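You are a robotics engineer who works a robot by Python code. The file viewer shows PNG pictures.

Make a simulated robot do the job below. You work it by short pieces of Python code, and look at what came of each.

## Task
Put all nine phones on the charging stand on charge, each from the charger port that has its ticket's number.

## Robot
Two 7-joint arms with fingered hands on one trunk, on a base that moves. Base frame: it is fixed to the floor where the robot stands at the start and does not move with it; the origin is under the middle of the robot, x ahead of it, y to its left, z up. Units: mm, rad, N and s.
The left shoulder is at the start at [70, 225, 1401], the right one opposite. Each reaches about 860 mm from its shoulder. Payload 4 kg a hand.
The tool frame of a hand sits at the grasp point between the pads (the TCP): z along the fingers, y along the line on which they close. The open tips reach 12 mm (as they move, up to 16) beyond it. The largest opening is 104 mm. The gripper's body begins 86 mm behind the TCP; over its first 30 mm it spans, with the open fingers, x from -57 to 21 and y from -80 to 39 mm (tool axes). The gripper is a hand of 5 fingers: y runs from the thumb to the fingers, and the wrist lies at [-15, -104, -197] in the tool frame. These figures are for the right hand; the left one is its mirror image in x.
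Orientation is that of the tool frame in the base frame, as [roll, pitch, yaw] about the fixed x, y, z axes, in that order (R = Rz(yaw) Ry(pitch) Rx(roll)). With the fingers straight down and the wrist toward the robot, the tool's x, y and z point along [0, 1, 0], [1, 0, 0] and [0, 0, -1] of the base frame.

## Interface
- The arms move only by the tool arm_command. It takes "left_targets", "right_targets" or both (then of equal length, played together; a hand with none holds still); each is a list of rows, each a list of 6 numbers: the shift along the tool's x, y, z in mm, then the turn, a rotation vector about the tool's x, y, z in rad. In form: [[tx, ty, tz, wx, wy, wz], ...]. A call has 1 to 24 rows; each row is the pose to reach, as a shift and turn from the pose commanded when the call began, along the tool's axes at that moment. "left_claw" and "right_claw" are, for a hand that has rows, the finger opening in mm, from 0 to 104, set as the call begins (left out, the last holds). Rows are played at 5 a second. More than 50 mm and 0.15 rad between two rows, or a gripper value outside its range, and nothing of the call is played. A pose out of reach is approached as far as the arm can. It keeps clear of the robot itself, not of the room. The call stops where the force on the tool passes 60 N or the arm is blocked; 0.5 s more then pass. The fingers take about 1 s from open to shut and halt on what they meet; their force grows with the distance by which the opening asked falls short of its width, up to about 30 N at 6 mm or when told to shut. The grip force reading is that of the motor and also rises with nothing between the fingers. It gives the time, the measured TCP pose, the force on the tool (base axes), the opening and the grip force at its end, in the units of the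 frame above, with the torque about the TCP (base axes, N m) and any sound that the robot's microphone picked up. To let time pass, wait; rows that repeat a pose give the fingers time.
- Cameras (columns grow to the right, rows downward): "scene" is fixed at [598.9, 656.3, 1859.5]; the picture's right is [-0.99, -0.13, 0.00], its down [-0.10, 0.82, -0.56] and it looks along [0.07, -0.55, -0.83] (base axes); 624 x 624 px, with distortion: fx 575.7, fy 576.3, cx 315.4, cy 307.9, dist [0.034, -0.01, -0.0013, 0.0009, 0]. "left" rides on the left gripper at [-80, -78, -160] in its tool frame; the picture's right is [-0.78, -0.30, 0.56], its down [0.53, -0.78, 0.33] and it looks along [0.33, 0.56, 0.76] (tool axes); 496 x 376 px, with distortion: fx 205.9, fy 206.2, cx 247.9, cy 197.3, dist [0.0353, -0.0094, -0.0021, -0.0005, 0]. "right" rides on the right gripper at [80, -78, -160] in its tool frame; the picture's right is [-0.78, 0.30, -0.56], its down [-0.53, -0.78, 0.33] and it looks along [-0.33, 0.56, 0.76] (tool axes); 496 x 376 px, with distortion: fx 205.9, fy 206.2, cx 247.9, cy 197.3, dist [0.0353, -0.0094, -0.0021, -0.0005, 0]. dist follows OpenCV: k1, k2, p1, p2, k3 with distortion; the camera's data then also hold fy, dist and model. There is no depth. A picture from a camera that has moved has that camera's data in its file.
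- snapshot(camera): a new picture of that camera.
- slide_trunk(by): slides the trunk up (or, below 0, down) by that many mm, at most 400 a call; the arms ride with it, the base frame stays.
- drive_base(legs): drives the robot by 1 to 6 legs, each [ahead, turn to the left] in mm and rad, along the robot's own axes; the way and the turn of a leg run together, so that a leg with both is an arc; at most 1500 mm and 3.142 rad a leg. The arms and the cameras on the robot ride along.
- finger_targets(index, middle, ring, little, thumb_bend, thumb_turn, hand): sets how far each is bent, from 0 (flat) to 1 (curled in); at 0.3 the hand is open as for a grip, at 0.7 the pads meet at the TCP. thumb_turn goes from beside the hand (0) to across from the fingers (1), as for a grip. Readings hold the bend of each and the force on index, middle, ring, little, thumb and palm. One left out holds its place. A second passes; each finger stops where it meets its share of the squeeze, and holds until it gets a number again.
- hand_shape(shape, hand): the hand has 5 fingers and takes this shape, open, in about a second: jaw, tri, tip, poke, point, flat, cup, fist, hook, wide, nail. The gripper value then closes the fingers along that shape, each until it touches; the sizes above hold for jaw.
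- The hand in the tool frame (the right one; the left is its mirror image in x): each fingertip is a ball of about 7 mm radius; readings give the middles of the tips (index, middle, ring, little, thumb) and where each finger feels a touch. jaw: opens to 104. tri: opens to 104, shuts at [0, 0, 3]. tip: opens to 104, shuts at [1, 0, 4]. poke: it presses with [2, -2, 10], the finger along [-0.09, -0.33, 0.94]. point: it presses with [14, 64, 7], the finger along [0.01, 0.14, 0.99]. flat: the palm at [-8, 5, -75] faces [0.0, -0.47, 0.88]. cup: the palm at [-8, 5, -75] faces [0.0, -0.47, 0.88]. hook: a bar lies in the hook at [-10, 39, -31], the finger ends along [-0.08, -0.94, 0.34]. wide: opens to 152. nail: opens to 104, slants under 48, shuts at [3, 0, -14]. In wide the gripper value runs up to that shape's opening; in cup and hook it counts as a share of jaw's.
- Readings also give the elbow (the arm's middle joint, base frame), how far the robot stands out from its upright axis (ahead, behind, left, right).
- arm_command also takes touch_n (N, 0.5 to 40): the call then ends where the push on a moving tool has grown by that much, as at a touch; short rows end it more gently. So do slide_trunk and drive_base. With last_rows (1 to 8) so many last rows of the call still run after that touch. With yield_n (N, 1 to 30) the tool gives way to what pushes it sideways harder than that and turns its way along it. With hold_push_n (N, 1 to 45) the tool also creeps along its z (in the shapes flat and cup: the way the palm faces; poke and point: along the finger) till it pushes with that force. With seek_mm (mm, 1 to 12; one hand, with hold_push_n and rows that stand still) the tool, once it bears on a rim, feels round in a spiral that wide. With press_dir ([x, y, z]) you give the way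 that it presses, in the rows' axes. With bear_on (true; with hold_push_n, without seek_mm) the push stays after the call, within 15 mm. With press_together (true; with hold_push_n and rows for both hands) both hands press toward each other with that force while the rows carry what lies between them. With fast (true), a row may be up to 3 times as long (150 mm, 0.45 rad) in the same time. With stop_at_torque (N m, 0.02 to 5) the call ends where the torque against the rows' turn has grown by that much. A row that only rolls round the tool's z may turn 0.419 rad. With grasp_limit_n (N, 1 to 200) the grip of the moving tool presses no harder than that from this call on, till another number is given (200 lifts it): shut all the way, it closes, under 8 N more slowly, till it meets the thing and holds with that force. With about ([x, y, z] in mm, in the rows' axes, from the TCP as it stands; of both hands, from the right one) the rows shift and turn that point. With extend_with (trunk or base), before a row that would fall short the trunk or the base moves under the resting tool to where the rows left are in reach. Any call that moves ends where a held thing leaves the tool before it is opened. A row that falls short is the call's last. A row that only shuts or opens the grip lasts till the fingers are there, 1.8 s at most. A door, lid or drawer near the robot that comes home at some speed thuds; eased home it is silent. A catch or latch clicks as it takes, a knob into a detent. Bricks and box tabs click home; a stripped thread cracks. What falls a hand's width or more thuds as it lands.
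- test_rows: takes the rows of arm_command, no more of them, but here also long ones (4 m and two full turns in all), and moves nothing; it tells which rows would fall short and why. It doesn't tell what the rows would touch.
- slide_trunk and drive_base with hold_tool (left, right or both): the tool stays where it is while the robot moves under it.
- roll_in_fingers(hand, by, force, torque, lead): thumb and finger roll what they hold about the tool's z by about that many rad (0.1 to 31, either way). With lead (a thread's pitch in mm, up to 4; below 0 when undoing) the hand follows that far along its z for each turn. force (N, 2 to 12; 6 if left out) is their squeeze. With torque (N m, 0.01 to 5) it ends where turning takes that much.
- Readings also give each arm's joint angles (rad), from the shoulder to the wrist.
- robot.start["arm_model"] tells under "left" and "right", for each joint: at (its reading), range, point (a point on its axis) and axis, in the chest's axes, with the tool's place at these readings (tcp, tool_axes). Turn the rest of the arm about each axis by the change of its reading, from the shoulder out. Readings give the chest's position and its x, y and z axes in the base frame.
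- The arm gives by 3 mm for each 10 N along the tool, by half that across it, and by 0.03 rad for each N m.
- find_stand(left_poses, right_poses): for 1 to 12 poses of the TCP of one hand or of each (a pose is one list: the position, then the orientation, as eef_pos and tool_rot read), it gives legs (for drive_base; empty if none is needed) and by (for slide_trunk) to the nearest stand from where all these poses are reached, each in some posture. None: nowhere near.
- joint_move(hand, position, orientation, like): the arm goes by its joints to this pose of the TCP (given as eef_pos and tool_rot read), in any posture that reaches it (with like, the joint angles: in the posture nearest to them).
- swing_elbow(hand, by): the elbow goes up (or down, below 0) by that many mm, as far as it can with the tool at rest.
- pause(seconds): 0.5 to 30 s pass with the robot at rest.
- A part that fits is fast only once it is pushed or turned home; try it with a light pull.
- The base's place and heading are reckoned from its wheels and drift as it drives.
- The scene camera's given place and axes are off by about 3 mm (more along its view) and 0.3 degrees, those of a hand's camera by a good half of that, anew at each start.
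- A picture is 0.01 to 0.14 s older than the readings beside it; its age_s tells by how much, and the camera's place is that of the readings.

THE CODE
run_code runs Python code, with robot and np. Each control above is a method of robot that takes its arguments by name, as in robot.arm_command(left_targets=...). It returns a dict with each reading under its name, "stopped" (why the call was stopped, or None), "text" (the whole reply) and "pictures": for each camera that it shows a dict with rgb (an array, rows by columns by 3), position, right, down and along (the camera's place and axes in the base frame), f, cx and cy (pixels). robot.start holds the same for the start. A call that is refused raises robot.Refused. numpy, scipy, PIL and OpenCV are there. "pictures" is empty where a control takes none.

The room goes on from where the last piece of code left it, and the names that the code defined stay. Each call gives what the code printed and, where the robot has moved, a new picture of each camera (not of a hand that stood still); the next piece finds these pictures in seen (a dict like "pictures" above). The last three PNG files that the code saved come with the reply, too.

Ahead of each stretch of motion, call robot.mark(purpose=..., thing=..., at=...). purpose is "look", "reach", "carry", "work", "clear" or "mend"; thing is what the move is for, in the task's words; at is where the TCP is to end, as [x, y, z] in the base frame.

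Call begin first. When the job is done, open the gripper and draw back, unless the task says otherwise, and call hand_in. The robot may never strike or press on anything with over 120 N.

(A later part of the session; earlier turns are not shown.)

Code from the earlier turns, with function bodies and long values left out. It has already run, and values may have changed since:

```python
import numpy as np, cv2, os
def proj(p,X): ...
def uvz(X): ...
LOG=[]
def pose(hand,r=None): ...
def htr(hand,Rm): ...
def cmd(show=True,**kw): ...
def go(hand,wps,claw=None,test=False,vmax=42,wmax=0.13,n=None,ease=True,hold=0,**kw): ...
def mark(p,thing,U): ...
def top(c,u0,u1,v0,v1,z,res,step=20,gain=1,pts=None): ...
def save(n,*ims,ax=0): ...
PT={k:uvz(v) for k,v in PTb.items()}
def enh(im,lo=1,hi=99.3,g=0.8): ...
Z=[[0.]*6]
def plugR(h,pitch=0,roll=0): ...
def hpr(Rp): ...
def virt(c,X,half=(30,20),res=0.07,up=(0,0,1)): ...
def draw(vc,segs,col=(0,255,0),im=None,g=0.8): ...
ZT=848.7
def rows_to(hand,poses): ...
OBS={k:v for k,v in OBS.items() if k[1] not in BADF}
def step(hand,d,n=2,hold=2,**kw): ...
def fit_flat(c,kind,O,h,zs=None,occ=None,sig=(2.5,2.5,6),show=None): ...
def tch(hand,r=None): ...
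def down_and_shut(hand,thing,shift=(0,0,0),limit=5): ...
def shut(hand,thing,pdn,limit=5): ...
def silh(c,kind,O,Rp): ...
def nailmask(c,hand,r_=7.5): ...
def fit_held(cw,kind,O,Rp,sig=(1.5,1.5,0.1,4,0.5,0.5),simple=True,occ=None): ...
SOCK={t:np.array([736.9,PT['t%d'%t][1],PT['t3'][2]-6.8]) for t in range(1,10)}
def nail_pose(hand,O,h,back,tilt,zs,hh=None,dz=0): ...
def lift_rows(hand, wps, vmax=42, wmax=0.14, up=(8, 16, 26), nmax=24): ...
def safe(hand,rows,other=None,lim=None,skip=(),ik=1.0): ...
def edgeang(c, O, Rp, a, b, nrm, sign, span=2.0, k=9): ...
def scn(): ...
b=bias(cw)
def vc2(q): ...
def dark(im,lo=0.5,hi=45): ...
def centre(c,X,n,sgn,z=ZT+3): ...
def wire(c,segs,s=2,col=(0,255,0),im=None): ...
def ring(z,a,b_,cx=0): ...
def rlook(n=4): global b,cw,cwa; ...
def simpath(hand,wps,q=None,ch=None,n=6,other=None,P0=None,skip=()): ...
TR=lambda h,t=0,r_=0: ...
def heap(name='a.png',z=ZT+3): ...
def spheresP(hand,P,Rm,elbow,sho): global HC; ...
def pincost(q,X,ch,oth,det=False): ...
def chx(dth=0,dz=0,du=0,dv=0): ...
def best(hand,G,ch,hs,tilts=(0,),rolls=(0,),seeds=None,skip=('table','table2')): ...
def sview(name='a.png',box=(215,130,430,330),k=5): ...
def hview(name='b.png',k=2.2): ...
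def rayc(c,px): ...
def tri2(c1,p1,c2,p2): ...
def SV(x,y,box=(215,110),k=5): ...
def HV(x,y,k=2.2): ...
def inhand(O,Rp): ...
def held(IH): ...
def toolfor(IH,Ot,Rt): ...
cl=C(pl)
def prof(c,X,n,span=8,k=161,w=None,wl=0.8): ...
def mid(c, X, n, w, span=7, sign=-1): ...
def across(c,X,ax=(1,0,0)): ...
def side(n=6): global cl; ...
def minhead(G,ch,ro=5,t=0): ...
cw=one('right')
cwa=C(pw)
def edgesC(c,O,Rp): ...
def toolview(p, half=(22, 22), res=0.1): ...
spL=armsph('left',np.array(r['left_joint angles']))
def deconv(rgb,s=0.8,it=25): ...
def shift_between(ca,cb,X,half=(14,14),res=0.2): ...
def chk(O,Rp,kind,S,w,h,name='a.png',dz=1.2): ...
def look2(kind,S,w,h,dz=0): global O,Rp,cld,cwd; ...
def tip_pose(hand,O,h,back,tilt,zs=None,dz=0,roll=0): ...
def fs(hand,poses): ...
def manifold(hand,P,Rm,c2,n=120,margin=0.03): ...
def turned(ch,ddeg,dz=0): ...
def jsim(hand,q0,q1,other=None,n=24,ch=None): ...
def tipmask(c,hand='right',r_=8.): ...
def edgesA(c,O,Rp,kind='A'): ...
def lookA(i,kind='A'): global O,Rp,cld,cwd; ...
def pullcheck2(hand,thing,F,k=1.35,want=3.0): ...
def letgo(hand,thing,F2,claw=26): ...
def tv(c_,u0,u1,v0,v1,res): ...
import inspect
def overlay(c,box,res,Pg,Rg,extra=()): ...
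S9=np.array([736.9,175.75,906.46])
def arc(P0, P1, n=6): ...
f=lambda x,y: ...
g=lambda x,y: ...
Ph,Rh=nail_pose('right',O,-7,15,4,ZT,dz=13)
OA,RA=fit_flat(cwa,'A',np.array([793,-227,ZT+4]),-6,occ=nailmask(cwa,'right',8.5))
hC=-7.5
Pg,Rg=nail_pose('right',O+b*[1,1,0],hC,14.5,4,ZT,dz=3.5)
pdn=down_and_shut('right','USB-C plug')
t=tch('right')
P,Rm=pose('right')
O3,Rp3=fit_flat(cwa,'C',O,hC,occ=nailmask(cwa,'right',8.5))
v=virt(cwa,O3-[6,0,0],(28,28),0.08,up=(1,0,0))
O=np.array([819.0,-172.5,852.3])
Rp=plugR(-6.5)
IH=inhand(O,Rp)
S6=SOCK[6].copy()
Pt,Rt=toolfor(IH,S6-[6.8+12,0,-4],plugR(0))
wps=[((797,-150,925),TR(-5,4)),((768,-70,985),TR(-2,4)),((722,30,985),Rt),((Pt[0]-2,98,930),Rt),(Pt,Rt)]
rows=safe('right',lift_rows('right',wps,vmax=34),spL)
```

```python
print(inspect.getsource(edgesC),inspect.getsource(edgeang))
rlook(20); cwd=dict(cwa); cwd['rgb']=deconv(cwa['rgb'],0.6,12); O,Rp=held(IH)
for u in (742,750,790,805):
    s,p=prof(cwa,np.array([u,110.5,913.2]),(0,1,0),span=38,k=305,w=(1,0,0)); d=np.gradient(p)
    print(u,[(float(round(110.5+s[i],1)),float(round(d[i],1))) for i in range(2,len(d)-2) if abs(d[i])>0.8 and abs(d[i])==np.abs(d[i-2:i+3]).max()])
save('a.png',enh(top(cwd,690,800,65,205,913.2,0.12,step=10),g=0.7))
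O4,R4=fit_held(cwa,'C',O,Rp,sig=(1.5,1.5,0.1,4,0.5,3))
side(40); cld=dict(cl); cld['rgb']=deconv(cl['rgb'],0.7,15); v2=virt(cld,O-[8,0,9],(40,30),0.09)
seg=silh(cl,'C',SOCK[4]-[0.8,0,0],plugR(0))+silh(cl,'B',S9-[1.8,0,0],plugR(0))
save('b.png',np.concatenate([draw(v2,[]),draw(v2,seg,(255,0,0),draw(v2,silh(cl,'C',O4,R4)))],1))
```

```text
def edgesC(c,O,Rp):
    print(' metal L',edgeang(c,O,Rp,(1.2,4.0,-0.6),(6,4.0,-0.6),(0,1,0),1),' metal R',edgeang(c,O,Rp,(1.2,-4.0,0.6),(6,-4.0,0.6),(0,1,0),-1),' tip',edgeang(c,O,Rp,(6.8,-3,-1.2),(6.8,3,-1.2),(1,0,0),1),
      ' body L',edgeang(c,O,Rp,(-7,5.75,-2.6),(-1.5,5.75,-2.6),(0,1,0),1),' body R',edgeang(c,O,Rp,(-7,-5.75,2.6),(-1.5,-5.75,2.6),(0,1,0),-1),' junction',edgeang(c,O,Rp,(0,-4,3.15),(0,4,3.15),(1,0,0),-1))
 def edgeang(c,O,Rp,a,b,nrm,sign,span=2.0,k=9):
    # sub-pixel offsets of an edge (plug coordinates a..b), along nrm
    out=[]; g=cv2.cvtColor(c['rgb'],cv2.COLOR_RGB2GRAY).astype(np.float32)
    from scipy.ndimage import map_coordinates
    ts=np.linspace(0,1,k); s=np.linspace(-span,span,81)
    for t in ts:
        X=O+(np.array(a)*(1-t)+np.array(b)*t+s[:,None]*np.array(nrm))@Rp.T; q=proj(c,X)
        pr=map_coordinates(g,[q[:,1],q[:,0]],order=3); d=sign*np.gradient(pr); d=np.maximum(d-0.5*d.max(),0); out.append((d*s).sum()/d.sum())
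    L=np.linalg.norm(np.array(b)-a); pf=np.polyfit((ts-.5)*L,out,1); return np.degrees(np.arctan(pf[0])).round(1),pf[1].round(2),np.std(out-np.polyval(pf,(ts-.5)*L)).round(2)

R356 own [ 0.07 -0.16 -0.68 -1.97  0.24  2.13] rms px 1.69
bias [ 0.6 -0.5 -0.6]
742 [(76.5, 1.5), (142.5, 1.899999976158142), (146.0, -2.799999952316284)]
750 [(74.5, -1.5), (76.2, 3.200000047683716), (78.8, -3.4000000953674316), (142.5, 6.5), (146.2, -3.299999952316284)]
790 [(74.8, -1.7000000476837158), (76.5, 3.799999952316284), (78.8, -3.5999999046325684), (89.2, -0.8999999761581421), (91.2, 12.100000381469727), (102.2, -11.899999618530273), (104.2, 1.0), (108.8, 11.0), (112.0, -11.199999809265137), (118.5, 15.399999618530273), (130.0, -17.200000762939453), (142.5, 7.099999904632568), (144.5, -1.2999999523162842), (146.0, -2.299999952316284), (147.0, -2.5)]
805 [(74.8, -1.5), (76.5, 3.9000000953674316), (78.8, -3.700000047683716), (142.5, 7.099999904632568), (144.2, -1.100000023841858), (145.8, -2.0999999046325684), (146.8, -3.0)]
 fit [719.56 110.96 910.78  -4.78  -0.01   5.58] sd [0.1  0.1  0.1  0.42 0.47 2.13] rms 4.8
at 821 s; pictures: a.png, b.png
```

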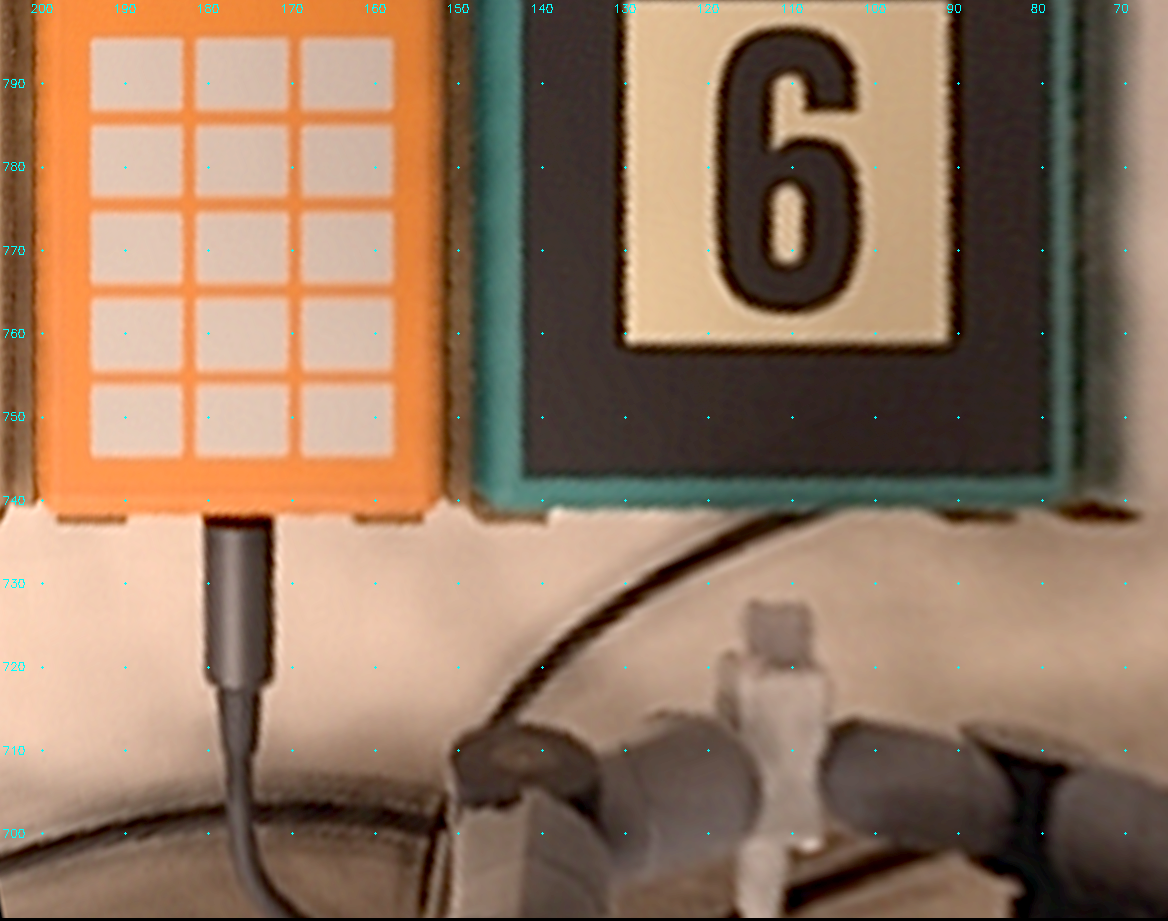

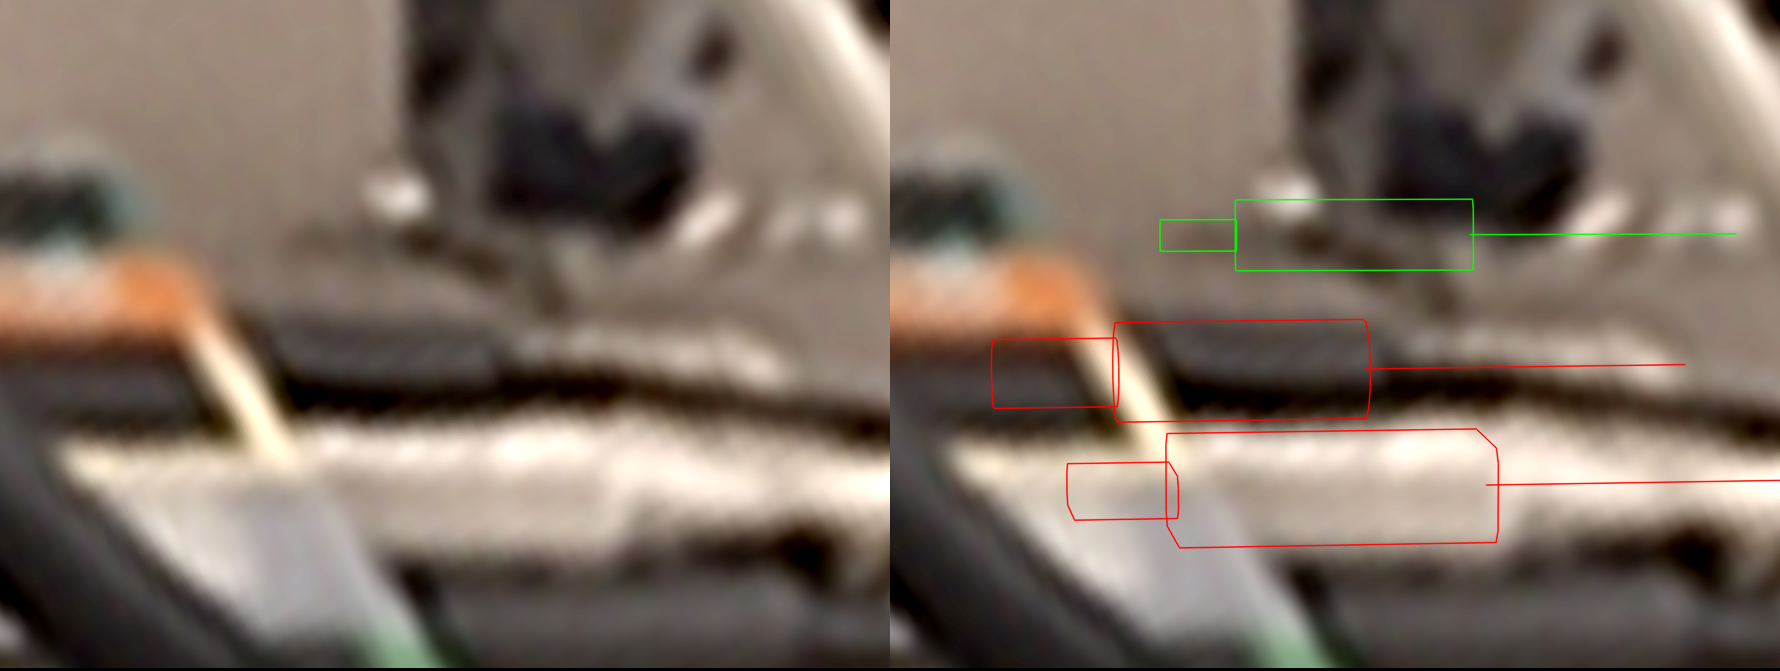

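```python
O=np.array([719.6,111.35,911.1]); Rp=plugR(-2.3,0,0); IH=inhand(O,Rp); S6=np.array([736.9,110.65,906.46])
Pt,Rt=toolfor(IH,S6-[6.8+2.3,0,0],plugR(0)); print(Pt,htr('right',Rt))
mark('carry','USB-C plug to phone 6',Pt)
r=go('right',[(Pt,Rt)],n=3,hold=2); print(tch('right'))
look2('C',S6,8.8,3.2); edgesC(cwa,O,Rp)
side(40); cld=dict(cl); cld['rgb']=deconv(cl['rgb'],0.7,15); v2=virt(cld,O-[8,0,5],(40,30),0.09)
save('b.png',np.concatenate([draw(v2,[]),draw(v2,seg,(255,0,0),draw(v2,silh(cl,'C',O,Rp)))],1))
```

```text
[712.45 108.02 895.66] [ 1.11  3.95 -0.02]
t 822.0 stopped None
  right P [712.6 108.6 897.1] h/t/r [ 1.1  4.  -0. ] F [0.2 0.2 0.3] w 6.5 g 16.2 tips [3.8, 10.1, -12.9] [3.9, -13.2, -15.1] ff [12.9, 0.1, 0.0, 0.1, 12.9, 0.1] elb [ 599.  -31. 1264.] q [ 1.09  0.61 -1.9   1.58 -2.26  1.62 -0.2 ]
  >> right joints allow a turn about the tool's z of: [3.665, -1.047]
{0: [0.9, 4.2, -9.8], 4: [1.3, -8.2, -10.0]}
R357 own [-0.94 -0.49  0.75 -0.82  0.02  2.2 ] rms px 1.24
bias [-0.3  0.8  1.7]
held [728.81 109.96 905.63] [-0.   0.1 -0. ] tip depth -1.3
 metal L (np.float64(-15.4), np.float64(-0.94), np.float64(0.37))  metal R (np.float64(4.0), np.float64(-0.52), np.float64(0.06))  tip (np.float64(-9.0), np.float64(0.61), np.float64(0.82))  body L (np.float64(0.1), np.float64(-0.22), np.float64(0.05))  body R (np.float64(nan), np.float64(nan), np.float64(nan))  junction (np.float64(-1.1), np.float64(0.01), np.float64(0.17))
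at 822 s; pictures: scene, right, a.png, b.png
```

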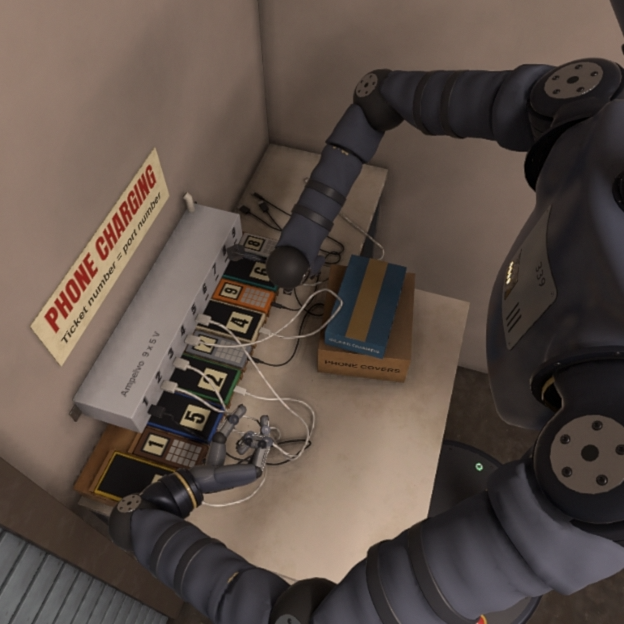

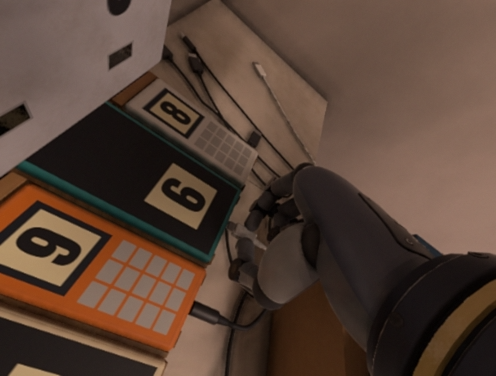

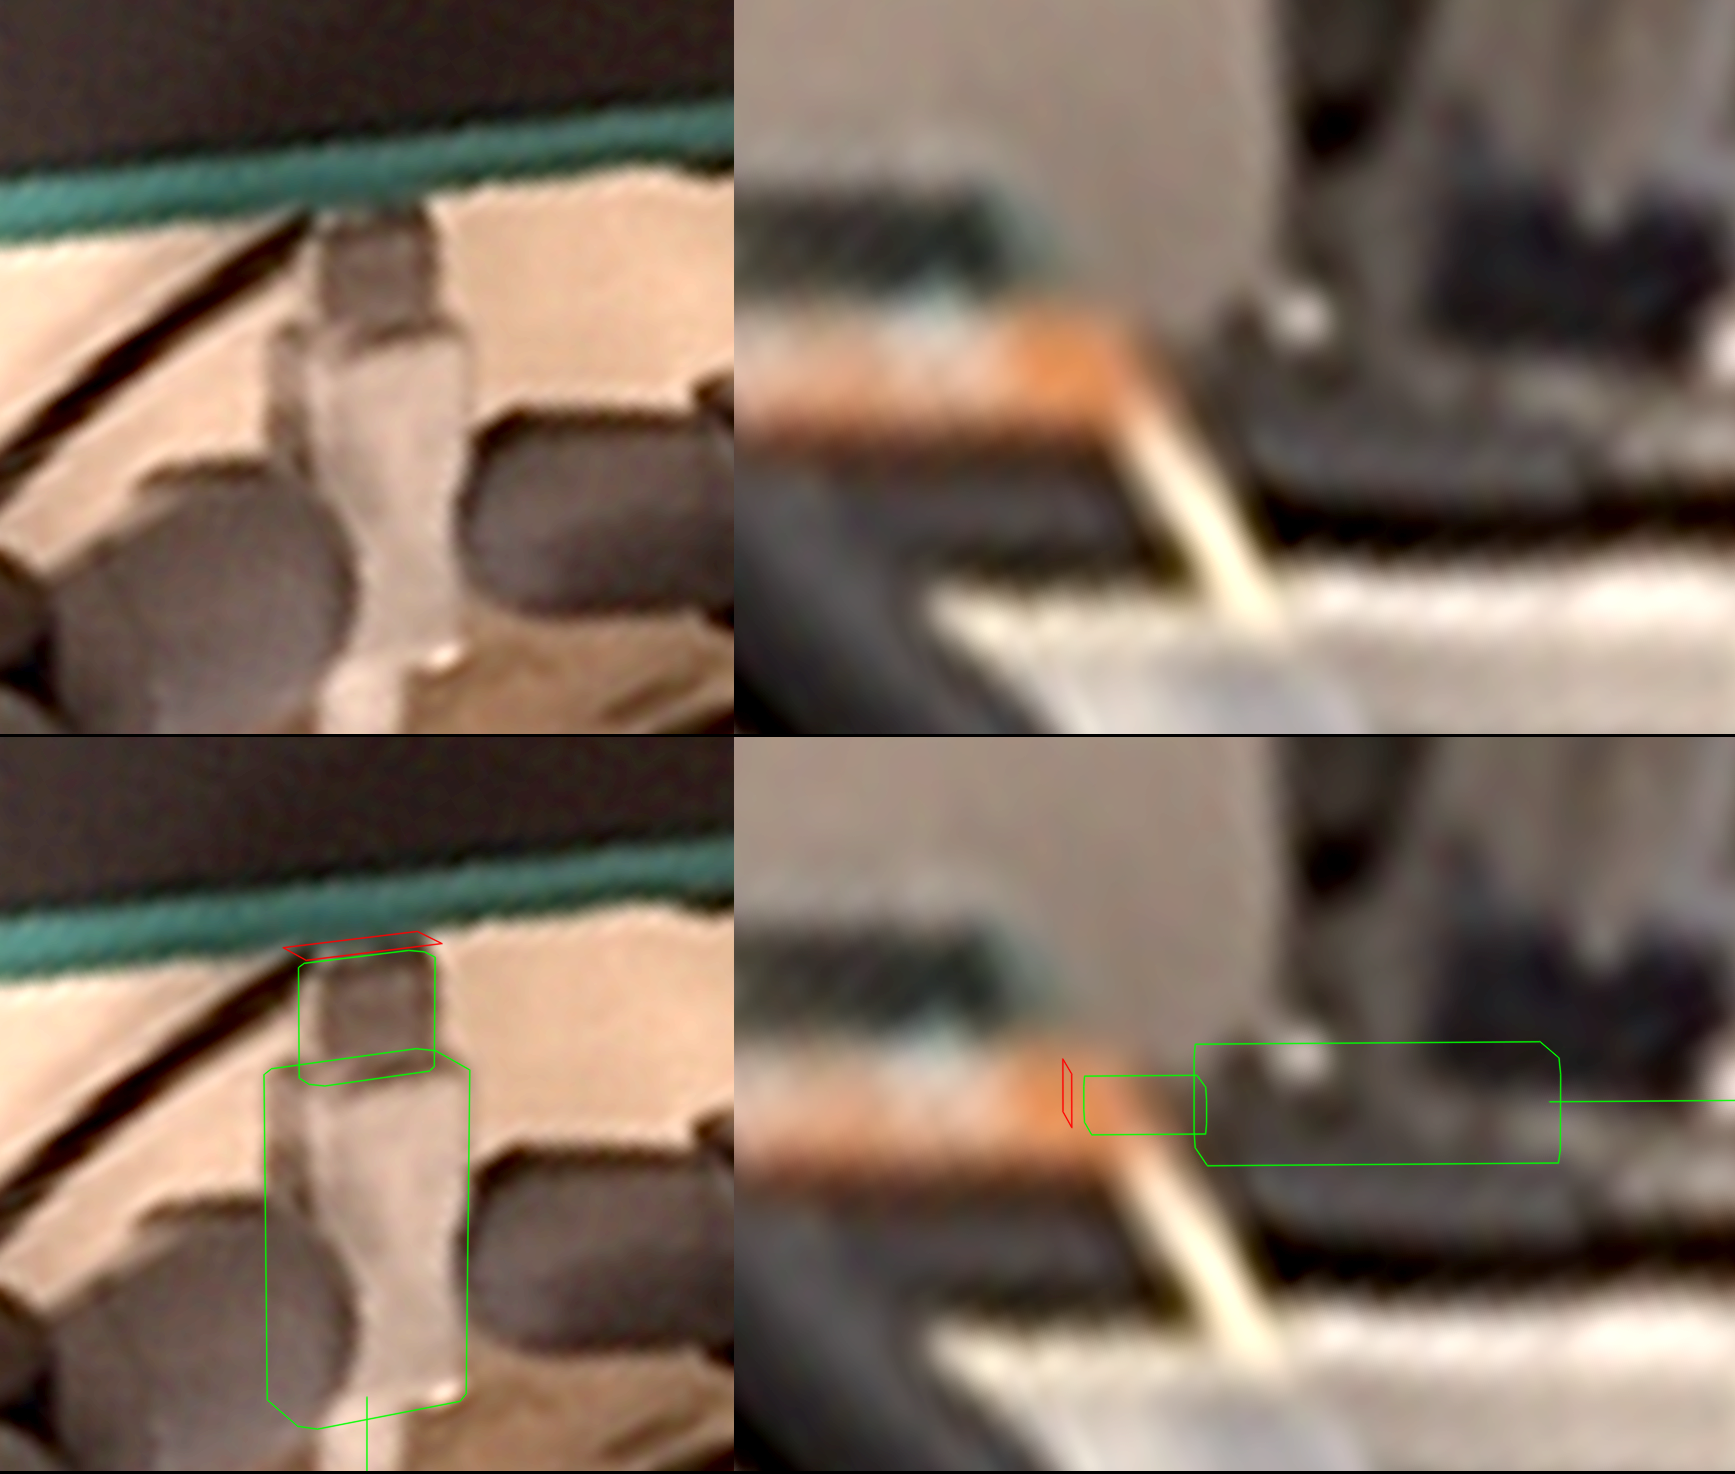

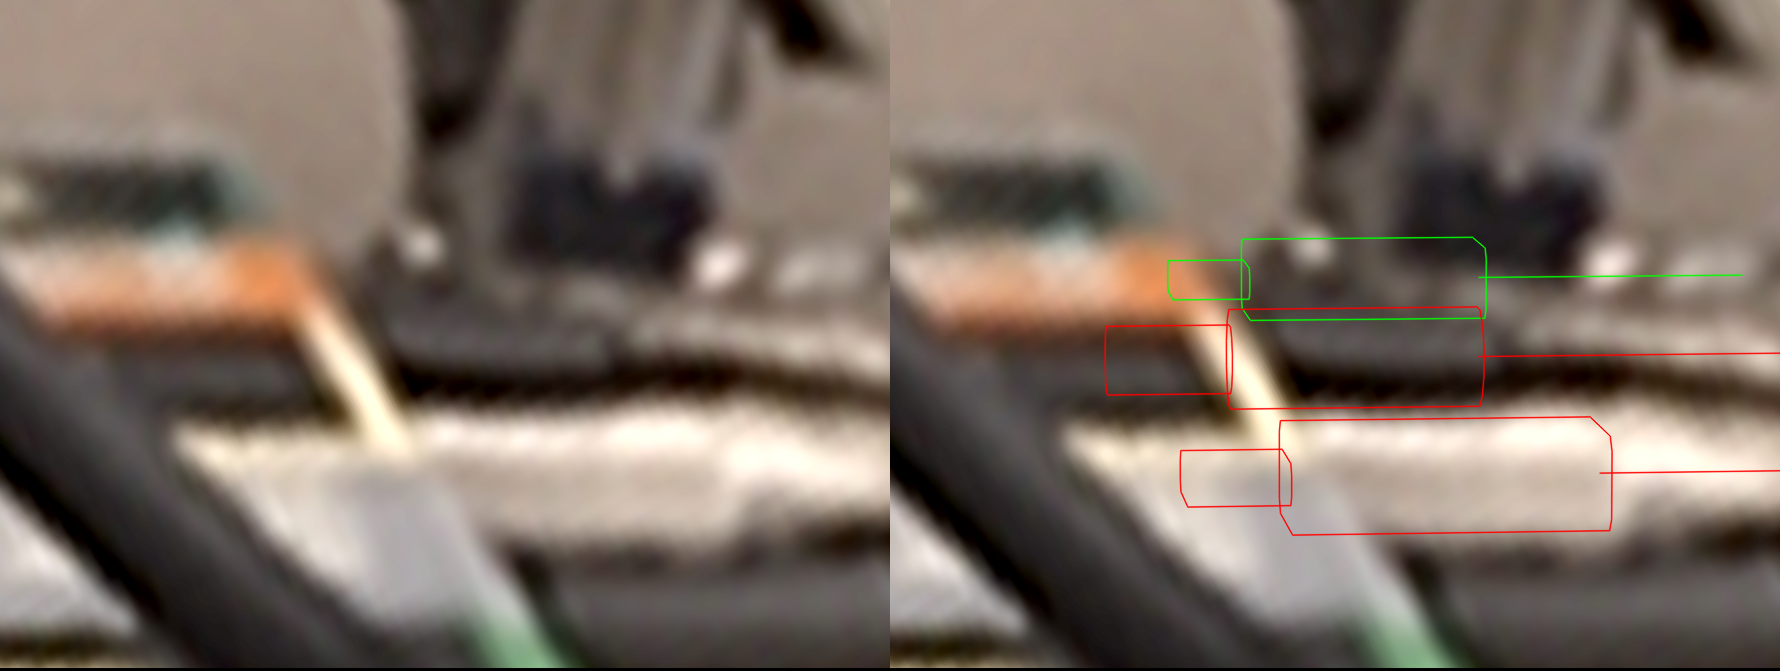

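```python
for u in (750,790):
    s,p=prof(cwa,np.array([u,110.5,913.2]),(0,1,0),span=38,k=305,w=(1,0,0)); d=np.gradient(p)
    print(u,[(float(round(110.5+s[i],2)),float(round(d[i],1))) for i in range(2,len(d)-2) if abs(d[i])>2.5 and abs(d[i])==np.abs(d[i-2:i+3]).max()])
print('barrel9',mid(cwa,np.array([727,175.75,906.46]),(0,1,0),(1,0,0),span=8,sign=-1))
s,p=prof(cwa,np.array([750,100,913.2]),(1,0,0),span=16,k=129,w=(0,1,0)); d=np.gradient(p); print([(float(round(750+s[i],2)),float(round(d[i],1))) for i in range(2,len(d)-2) if abs(d[i])>1.5 and abs(d[i])==np.abs(d[i-2:i+3]).max()])
nm=cw['name']; print([(f,np.round(proj(cw,PT[f])-OBS[(nm,f)],1).tolist()) for (k,f) in OBS if k==nm])
```

```text
750 [(76.25, 2.5999999046325684), (78.75, -3.0999999046325684), (142.25, 6.400000095367432), (146.5, -3.0999999046325684)]
790 [(76.5, 4.099999904632568), (79.0, -3.5999999046325684), (91.25, 10.600000381469727), (102.25, -11.899999618530273), (108.75, 11.399999618530273), (112.25, -10.899999618530273), (118.5, 14.0), (130.0, -18.299999237060547), (142.5, 6.5), (146.75, -3.0999999046325684)]
barrel9 (np.float64(-0.0), np.float64(8.73))
[(739.25, -8.5), (742.75, -3.5), (758.75, 11.300000190734863)]
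[('g9_0', [[5.1, -0.4]]), ('g9_1', [[-0.6, -0.5]]), ('g9_3', [[-1.3, -0.0]]), ('g6_0', [[0.6, -0.1]]), ('g6_1', [[0.1, 0.6]]), ('g6_2', [[0.1, -0.5]]), ('g6_3', [[-0.8, 0.2]]), ('g6_4', [[0.2, 0.5]]), ('g8_3', [[-1.7, 0.8]]), ('t6', [[0.1, 0.1]]), ('t8', [[0.1, -0.1]])]
at 822 s; pictures: none, as the robot has not moved
```

```python
P,Rm=pose('right'); mark('work','USB-C plug into phone 6',P+[6,1,0.8])
rows=rows_to('right',[(P+d,Rm) for d in np.array([[0,0.9,0.8],[0.3,0.9,0.8],[1.5,0.9,0.8],[3,0.9,0.8],[4.5,0.9,0.8],[5.5,0.9,0.8],[5.5,0.9,0.8]])])
r=cmd(right_targets=rows,touch_n=2.5); print(tch('right'))
look2('C',S6,8.8,3.2); edgesC(cwa,O,Rp)
```

```text
t 823.9 stopped stopped in row 7 (right hand): the force on the tool changed by as much as was asked; the commanded pose now lies on the row's line, as far along as the tool got
  right P [716.3 110.  896.5] h/t/r [ 1.1  4.1 -0. ] F [-0.5 -0.4  0.4] w 6.5 g 16.0 tips [3.8, 10.1, -12.9] [3.9, -13.2, -15.1] ff [13.0, 0.0, 0.0, 0.1, 13.2, 0.0] elb [ 595.  -32. 1261.] q [ 1.09  0.61 -1.89  1.57 -2.26  1.62 -0.21]
  >> right joints allow a turn about the tool's z of: [3.665, -1.047] | stopped in row 7 (right hand): the force on the tool changed by as much as was asked; the commanded pose now lies on the row's line, as far along as the tool got
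{0: [0.9, 4.0, -10.0], 4: [1.1, -7.3, -9.5]}
R358 own [ 0.32 -0.66  1.02 -0.16  0.17  0.9 ] rms px 1.26
bias [0.5 1.6 0.3]
held [731.63 110.57 906.45] [-0.   0.2 -0. ] tip depth 1.5
 metal L (np.float64(14.1), np.float64(-0.58), np.float64(0.29))  metal R (np.float64(3.8), np.float64(-0.04), np.float64(0.06))  tip (np.float64(0.0), np.float64(0.06), np.float64(0.12))  body L (np.float64(-0.1), np.float64(0.01), np.float64(0.07))  body R (np.float64(nan), np.float64(nan), np.float64(nan))  junction (np.float64(-2.2), np.float64(-0.0), np.float64(0.16))
at 824 s; pictures: scene, right, a.png
```

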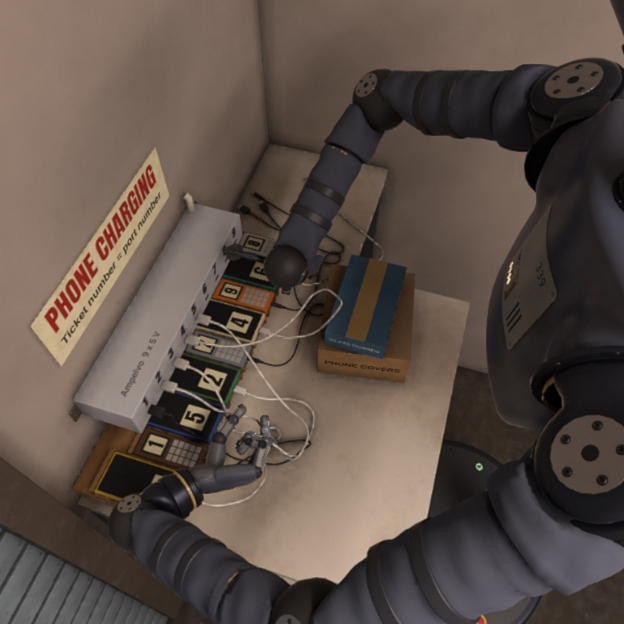

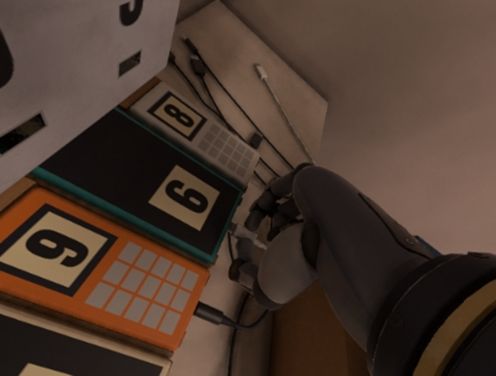

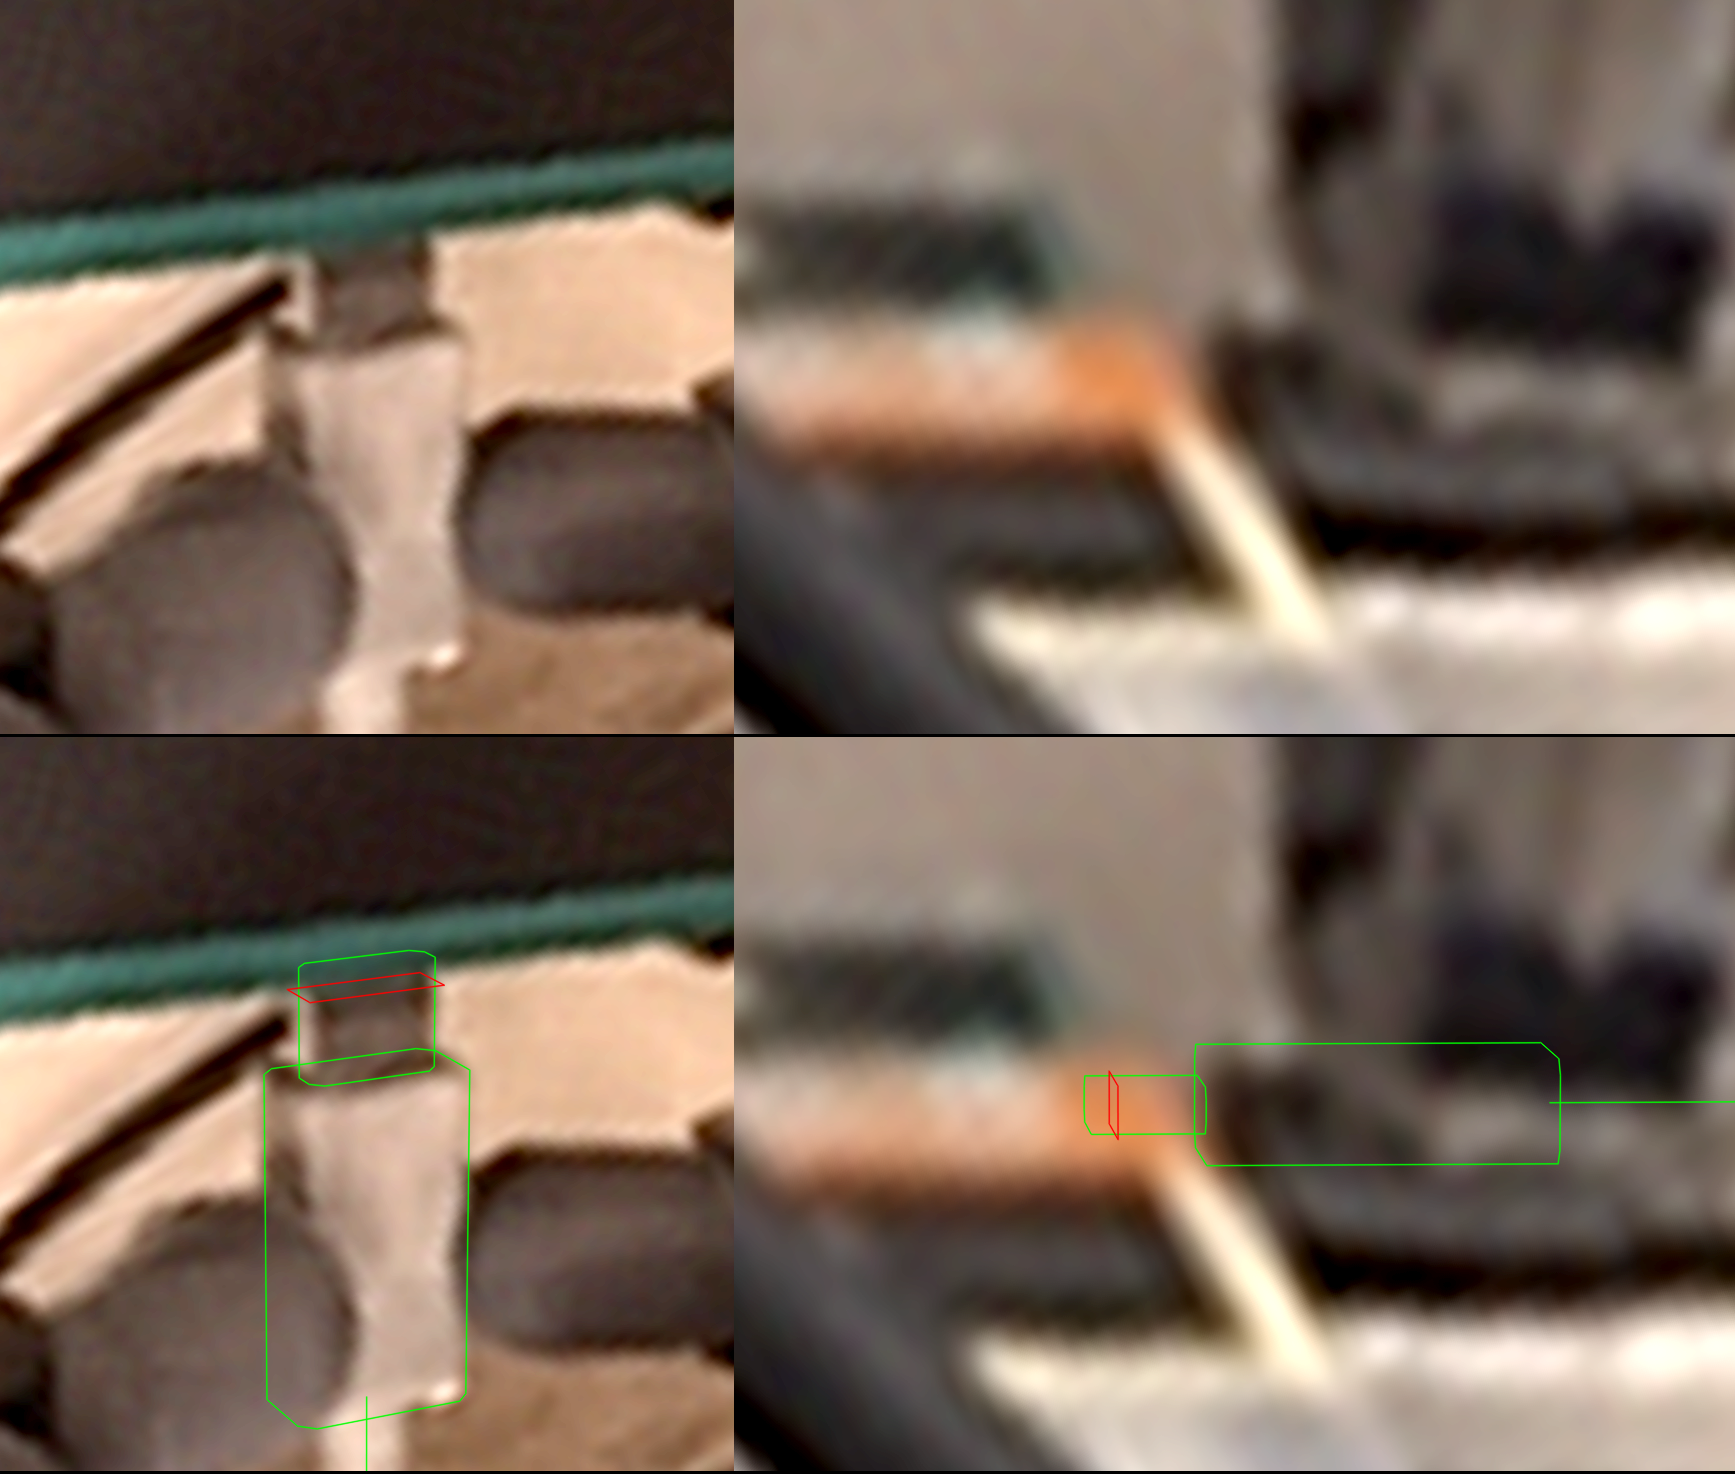

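```python
def gapC(S):
    # u of the body's front edge, from the right camera
    s,p=prof(cwa,np.array([733,S[1],S[2]+3.15]),(1,0,0),span=6,k=97,w=(0,1,0),wl=2.5); d=-np.gradient(p); d=np.maximum(d-0.5*d.max(),0); return round(733+(d*s).sum()/d.sum(),2)
print('front',gapC(S6))
mark('work','press home USB-C plug in phone 6',pose('right')[0]+[6,0,0])
r,F,heard=step('right',[5,0,0],n=4,hold=2,grasp_limit_n=19,right_claw=0.)
look2('C',S6,8.8,3.2); print('front',gapC(S6)); edgesC(cwa,O,Rp)
```

```text
front 731.67
 P [717.6 108.5 895.3] F [-5.7 -1.5 -0.1] w 6.5 ff 16.2 touch [0.6, 5.2, -8.7] [-0.2, -7.8, -10.6] [] None
R359 own [-0.49  0.44  0.38 -0.36  0.18  0.78] rms px 1.28
bias [ 0.2  1.1 -0.8]
held [733.35 109.44 906.35] [-0.2 -0.   0.1] tip depth 3.2
front 732.24
 metal L (np.float64(-1.6), np.float64(0.06), np.float64(0.18))  metal R (np.float64(-6.5), np.float64(0.85), np.float64(0.47))  tip (np.float64(2.1), np.float64(-1.69), np.float64(0.04))  body L (np.float64(-1.6), np.float64(0.6), np.float64(0.12))  body R (np.float64(nan), np.float64(nan), np.float64(nan))  junction (np.float64(-2.4), np.float64(-1.1), np.float64(0.16))
at 825 s; pictures: scene, a.png
```

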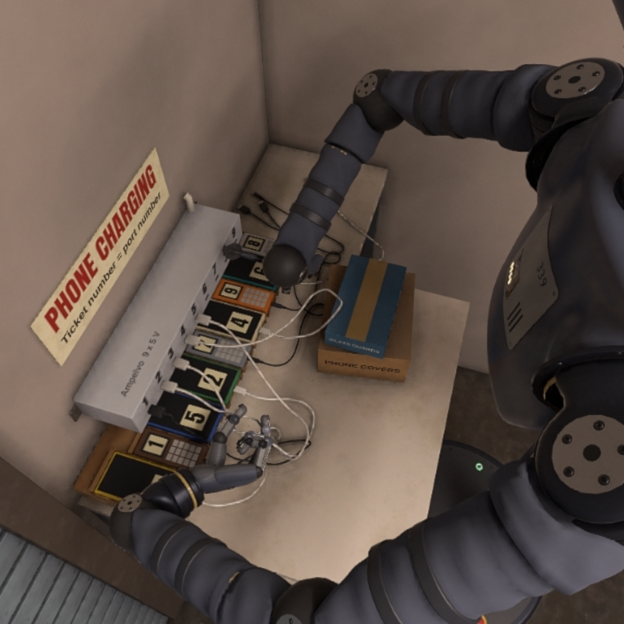

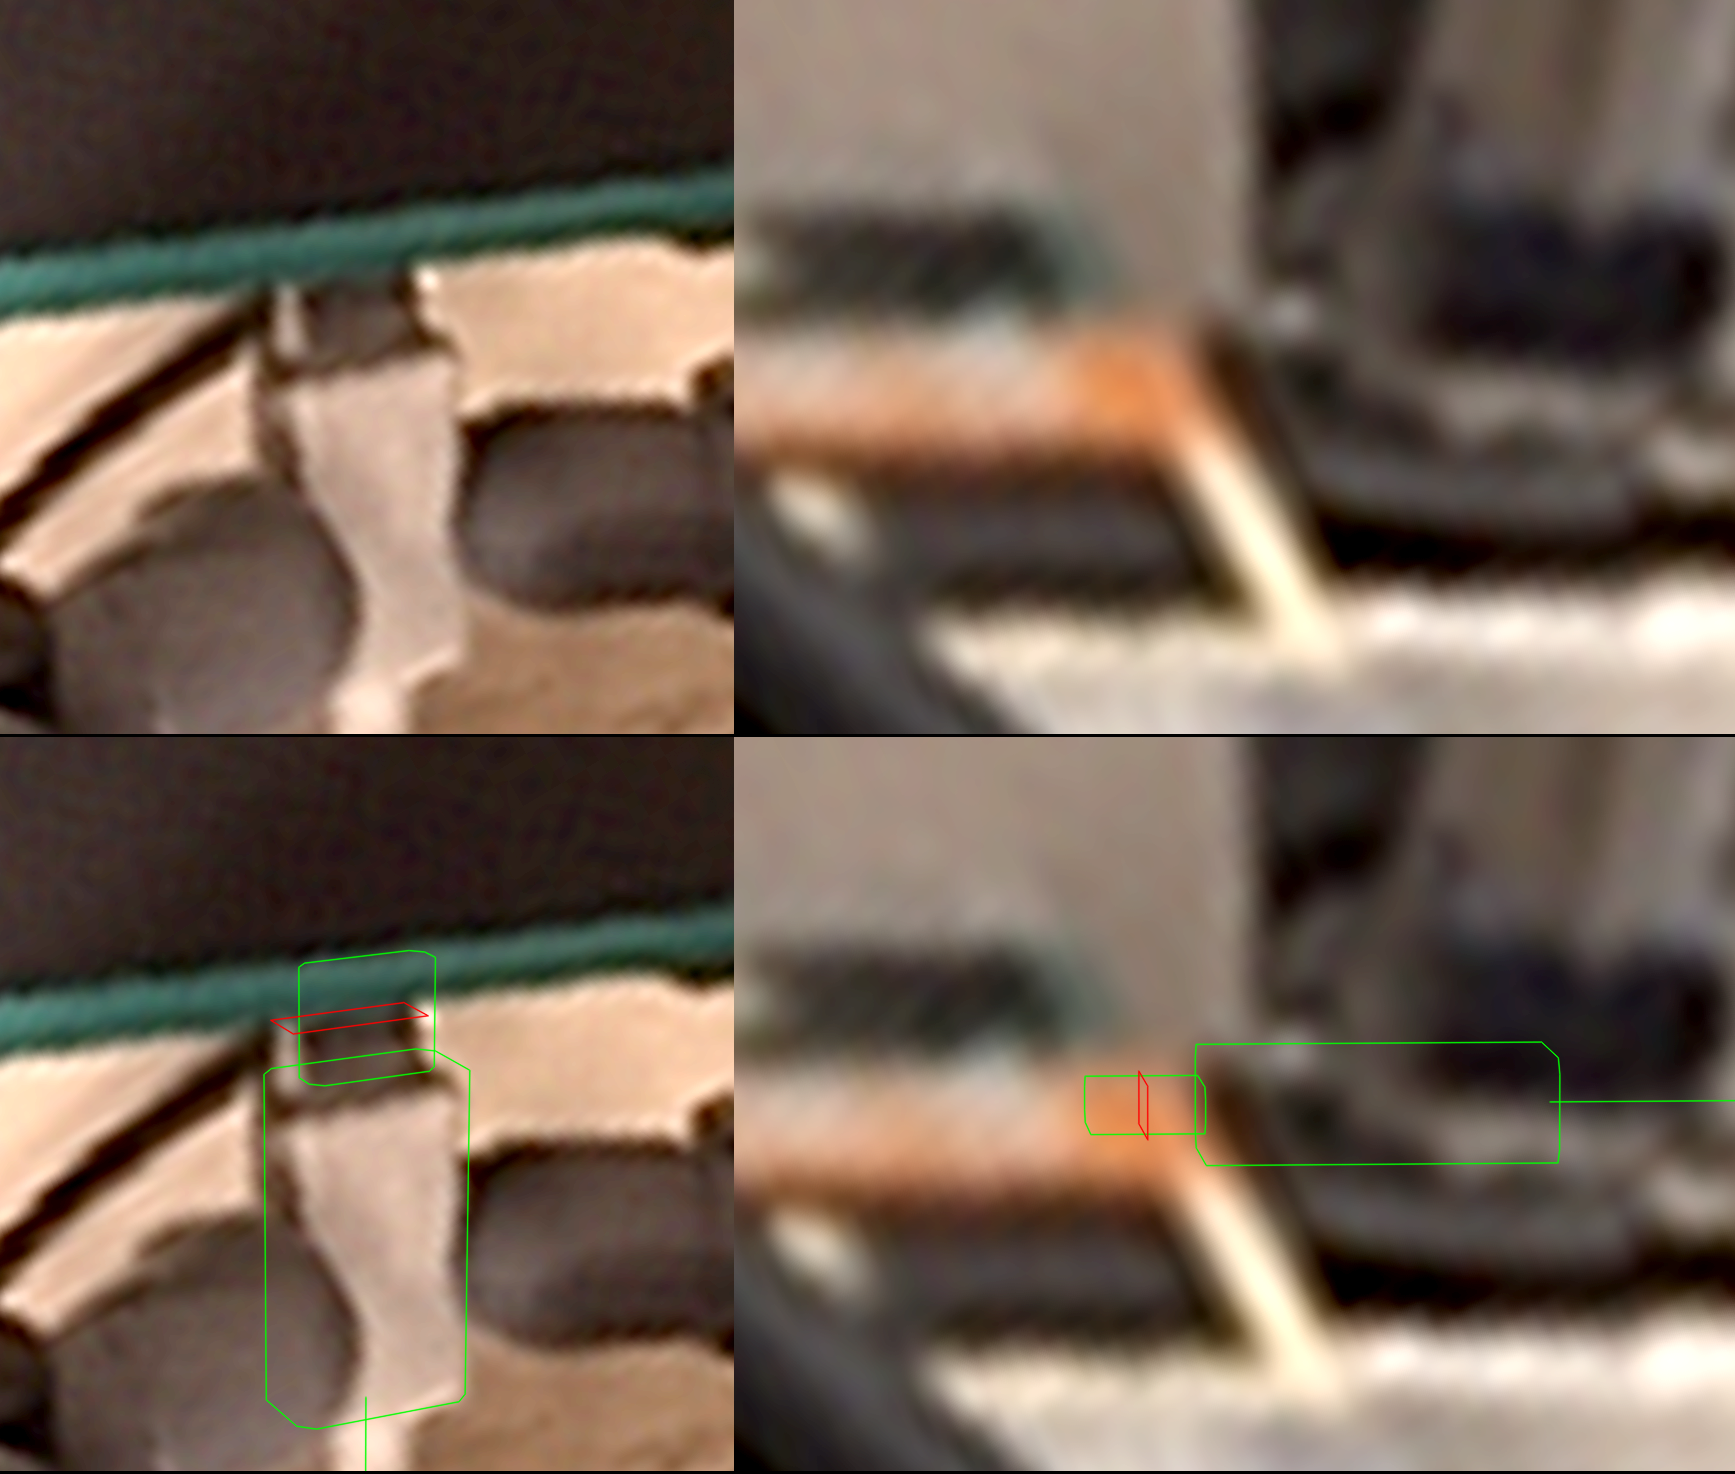

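```python
for L in LOG:
    for h_,t0,t1 in(('left',105,113),('left',140,146),('right',607,614),('right',647,655),('right',821,830)):
        if t0<L['time']<t1 and h_+'_width' in L:
            P,Rm=pose(h_,L); t=L.get(h_+'_touch') or [None]*5
            print(L['time'],h_,P.round(1),'F',uvz(L.get(h_+'_mean force',L[h_+'_force'])).round(1),'w',L[h_+'_width'],'ff',L[h_+'_finger forces'][0],[l for l in L['text'].split('\n') if 'heard' in l],(L['stopped'] or '')[:20])
```

```text
105.1 left [711.3 373.1 897.7] F [-0.7 -0.5  0.6] w 5.7 ff 15.5 [] 
105.8 left [713.7 372.5 899. ] F [ 0.3 -0.3 -0.9] w 5.7 ff 15.3 [] 
111.7 left [729.7 373.9 900.9] F [-7.1  0.6  0. ] w 5.2 ff 17.4 ['heard: snap'] stopped in row 3 (le
112.9 left [727.1 373.6 900.7] F [ 1.9 -0.5  0.3] w 4.0 ff 16.6 [] 
140.2 left [717.9 447.9 895.8] F [-1.3  0.2  0.2] w 6.4 ff 16.7 [] stopped in row 6 (le
141.3 left [718.4 447.5 894.7] F [-7.   1.1 -0. ] w 6.4 ff 16.5 [] 
142.4 left [721.6 448.5 893.8] F [-9.2  1.5  0.6] w 6.3 ff 16.6 [] 
143.5 left [723.6 448.2 893.2] F [-11.3   2.8   1.4] w 6.3 ff 16.6 [] 
145.0 left [725.2 446.7 894.7] F [-9.5  3.6  0.1] w 6.2 ff 17.0 ['heard: snap'] 
608.6 right [715.9 239.1 897.1] F [-1.4  0.8  0. ] w 5.6 ff 15.5 [] stopped in row 6 (ri
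609.6 right [716.1 239.6 897. ] F [-6.7 -0.4  0.9] w 5.6 ff 15.7 [] 
610.5 right [718.  238.1 897.7] F [-9.3 -0.   1.1] w 5.6 ff 15.4 [] 
611.4 right [722.2 239.  897.6] F [-7.1  0.1  0.6] w 5.5 ff 16.6 [] 
612.5 right [724.2 237.7 897.1] F [-5.5 -0.4  0.7] w 5.4 ff 15.5 [] 
647.4 right [714.1 239.1 893.5] F [-0.5 -0.7 -0.3] w 5.5 ff 15.5 [] 
649.2 right [720.3 237.7 894.3] F [-1.2  0.1 -1. ] w 5.6 ff 15.6 [] stopped in row 6 (ri
650.0 right [720.5 238.2 894.3] F [-5.6 -0.2 -0.5] w 5.5 ff 15.3 [] 
650.9 right [719.9 237.4 894.3] F [-2.2  1.1 -1.7] w 5.7 ff 15.2 [] 
652.0 right [720.4 238.4 893.9] F [-7.1 -0.  -0.4] w 5.7 ff 15.5 [] 
653.1 right [722.9 237.4 893.4] F [-10.4  -0.6  -0.2] w 5.7 ff 16.0 [] 
654.0 right [725.7 237.5 891.9] F [-9.  -0.9 -0. ] w 5.8 ff 16.1 ['heard: snap'] 
822.0 right [712.6 108.6 897.1] F [ 0.4 -0.3 -0.2] w 6.5 ff 12.9 [] 
823.9 right [716.3 110.  896.5] F [-0.5 -0.4  0.4] w 6.5 ff 13.0 [] stopped in row 7 (ri
825.2 right [717.6 108.5 895.3] F [-5.7 -1.5 -0.1] w 6.5 ff 16.2 []
at 825 s; pictures: none, as the robot has not moved
```

```python
def faceu(v):
    s,p=prof(cwa,np.array([741,v,913.2]),(1,0,0),span=5,k=81,w=(0,1,0),wl=2); d=-np.gradient(p); d=np.maximum(d-0.5*d.max(),0); return round(741+(d*s).sum()/d.sum(),2)
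print('face',faceu(100))
r,F,heard=step('right',[2.2,0.8,0.1],n=2,hold=2)
look2('C',S6,8.8,3.2); print('front',gapC(S6),'face',faceu(100)); edgesC(cwa,O,Rp)
```

```text
face 739.31
 P [720.  109.5 897.3] F [-6.2 -1.6  0.3] w 6.6 ff 15.7 touch [2.1, 5.1, -9.5] [-0.2, -6.5, -10.9] [] None
R360 own [-0.02 -0.8   0.57 -0.16  0.    0.44] rms px 1.30
bias [0.2 1.5 0.7]
held [735.76 110.07 906.85] [-0.2  0.  -0.1] tip depth 5.7
front 733.23 face 739.39
 metal L (np.float64(-0.2), np.float64(0.44), np.float64(0.87))  metal R (np.float64(-10.7), np.float64(0.41), np.float64(0.17))  tip (np.float64(-12.7), np.float64(-0.09), np.float64(0.4))  body L (np.float64(-14.0), np.float64(0.27), np.float64(0.67))  body R (np.float64(nan), np.float64(nan), np.float64(nan))  junction (np.float64(-19.3), np.float64(-1.19), np.float64(0.79))
at 826 s; pictures: scene, a.png
```

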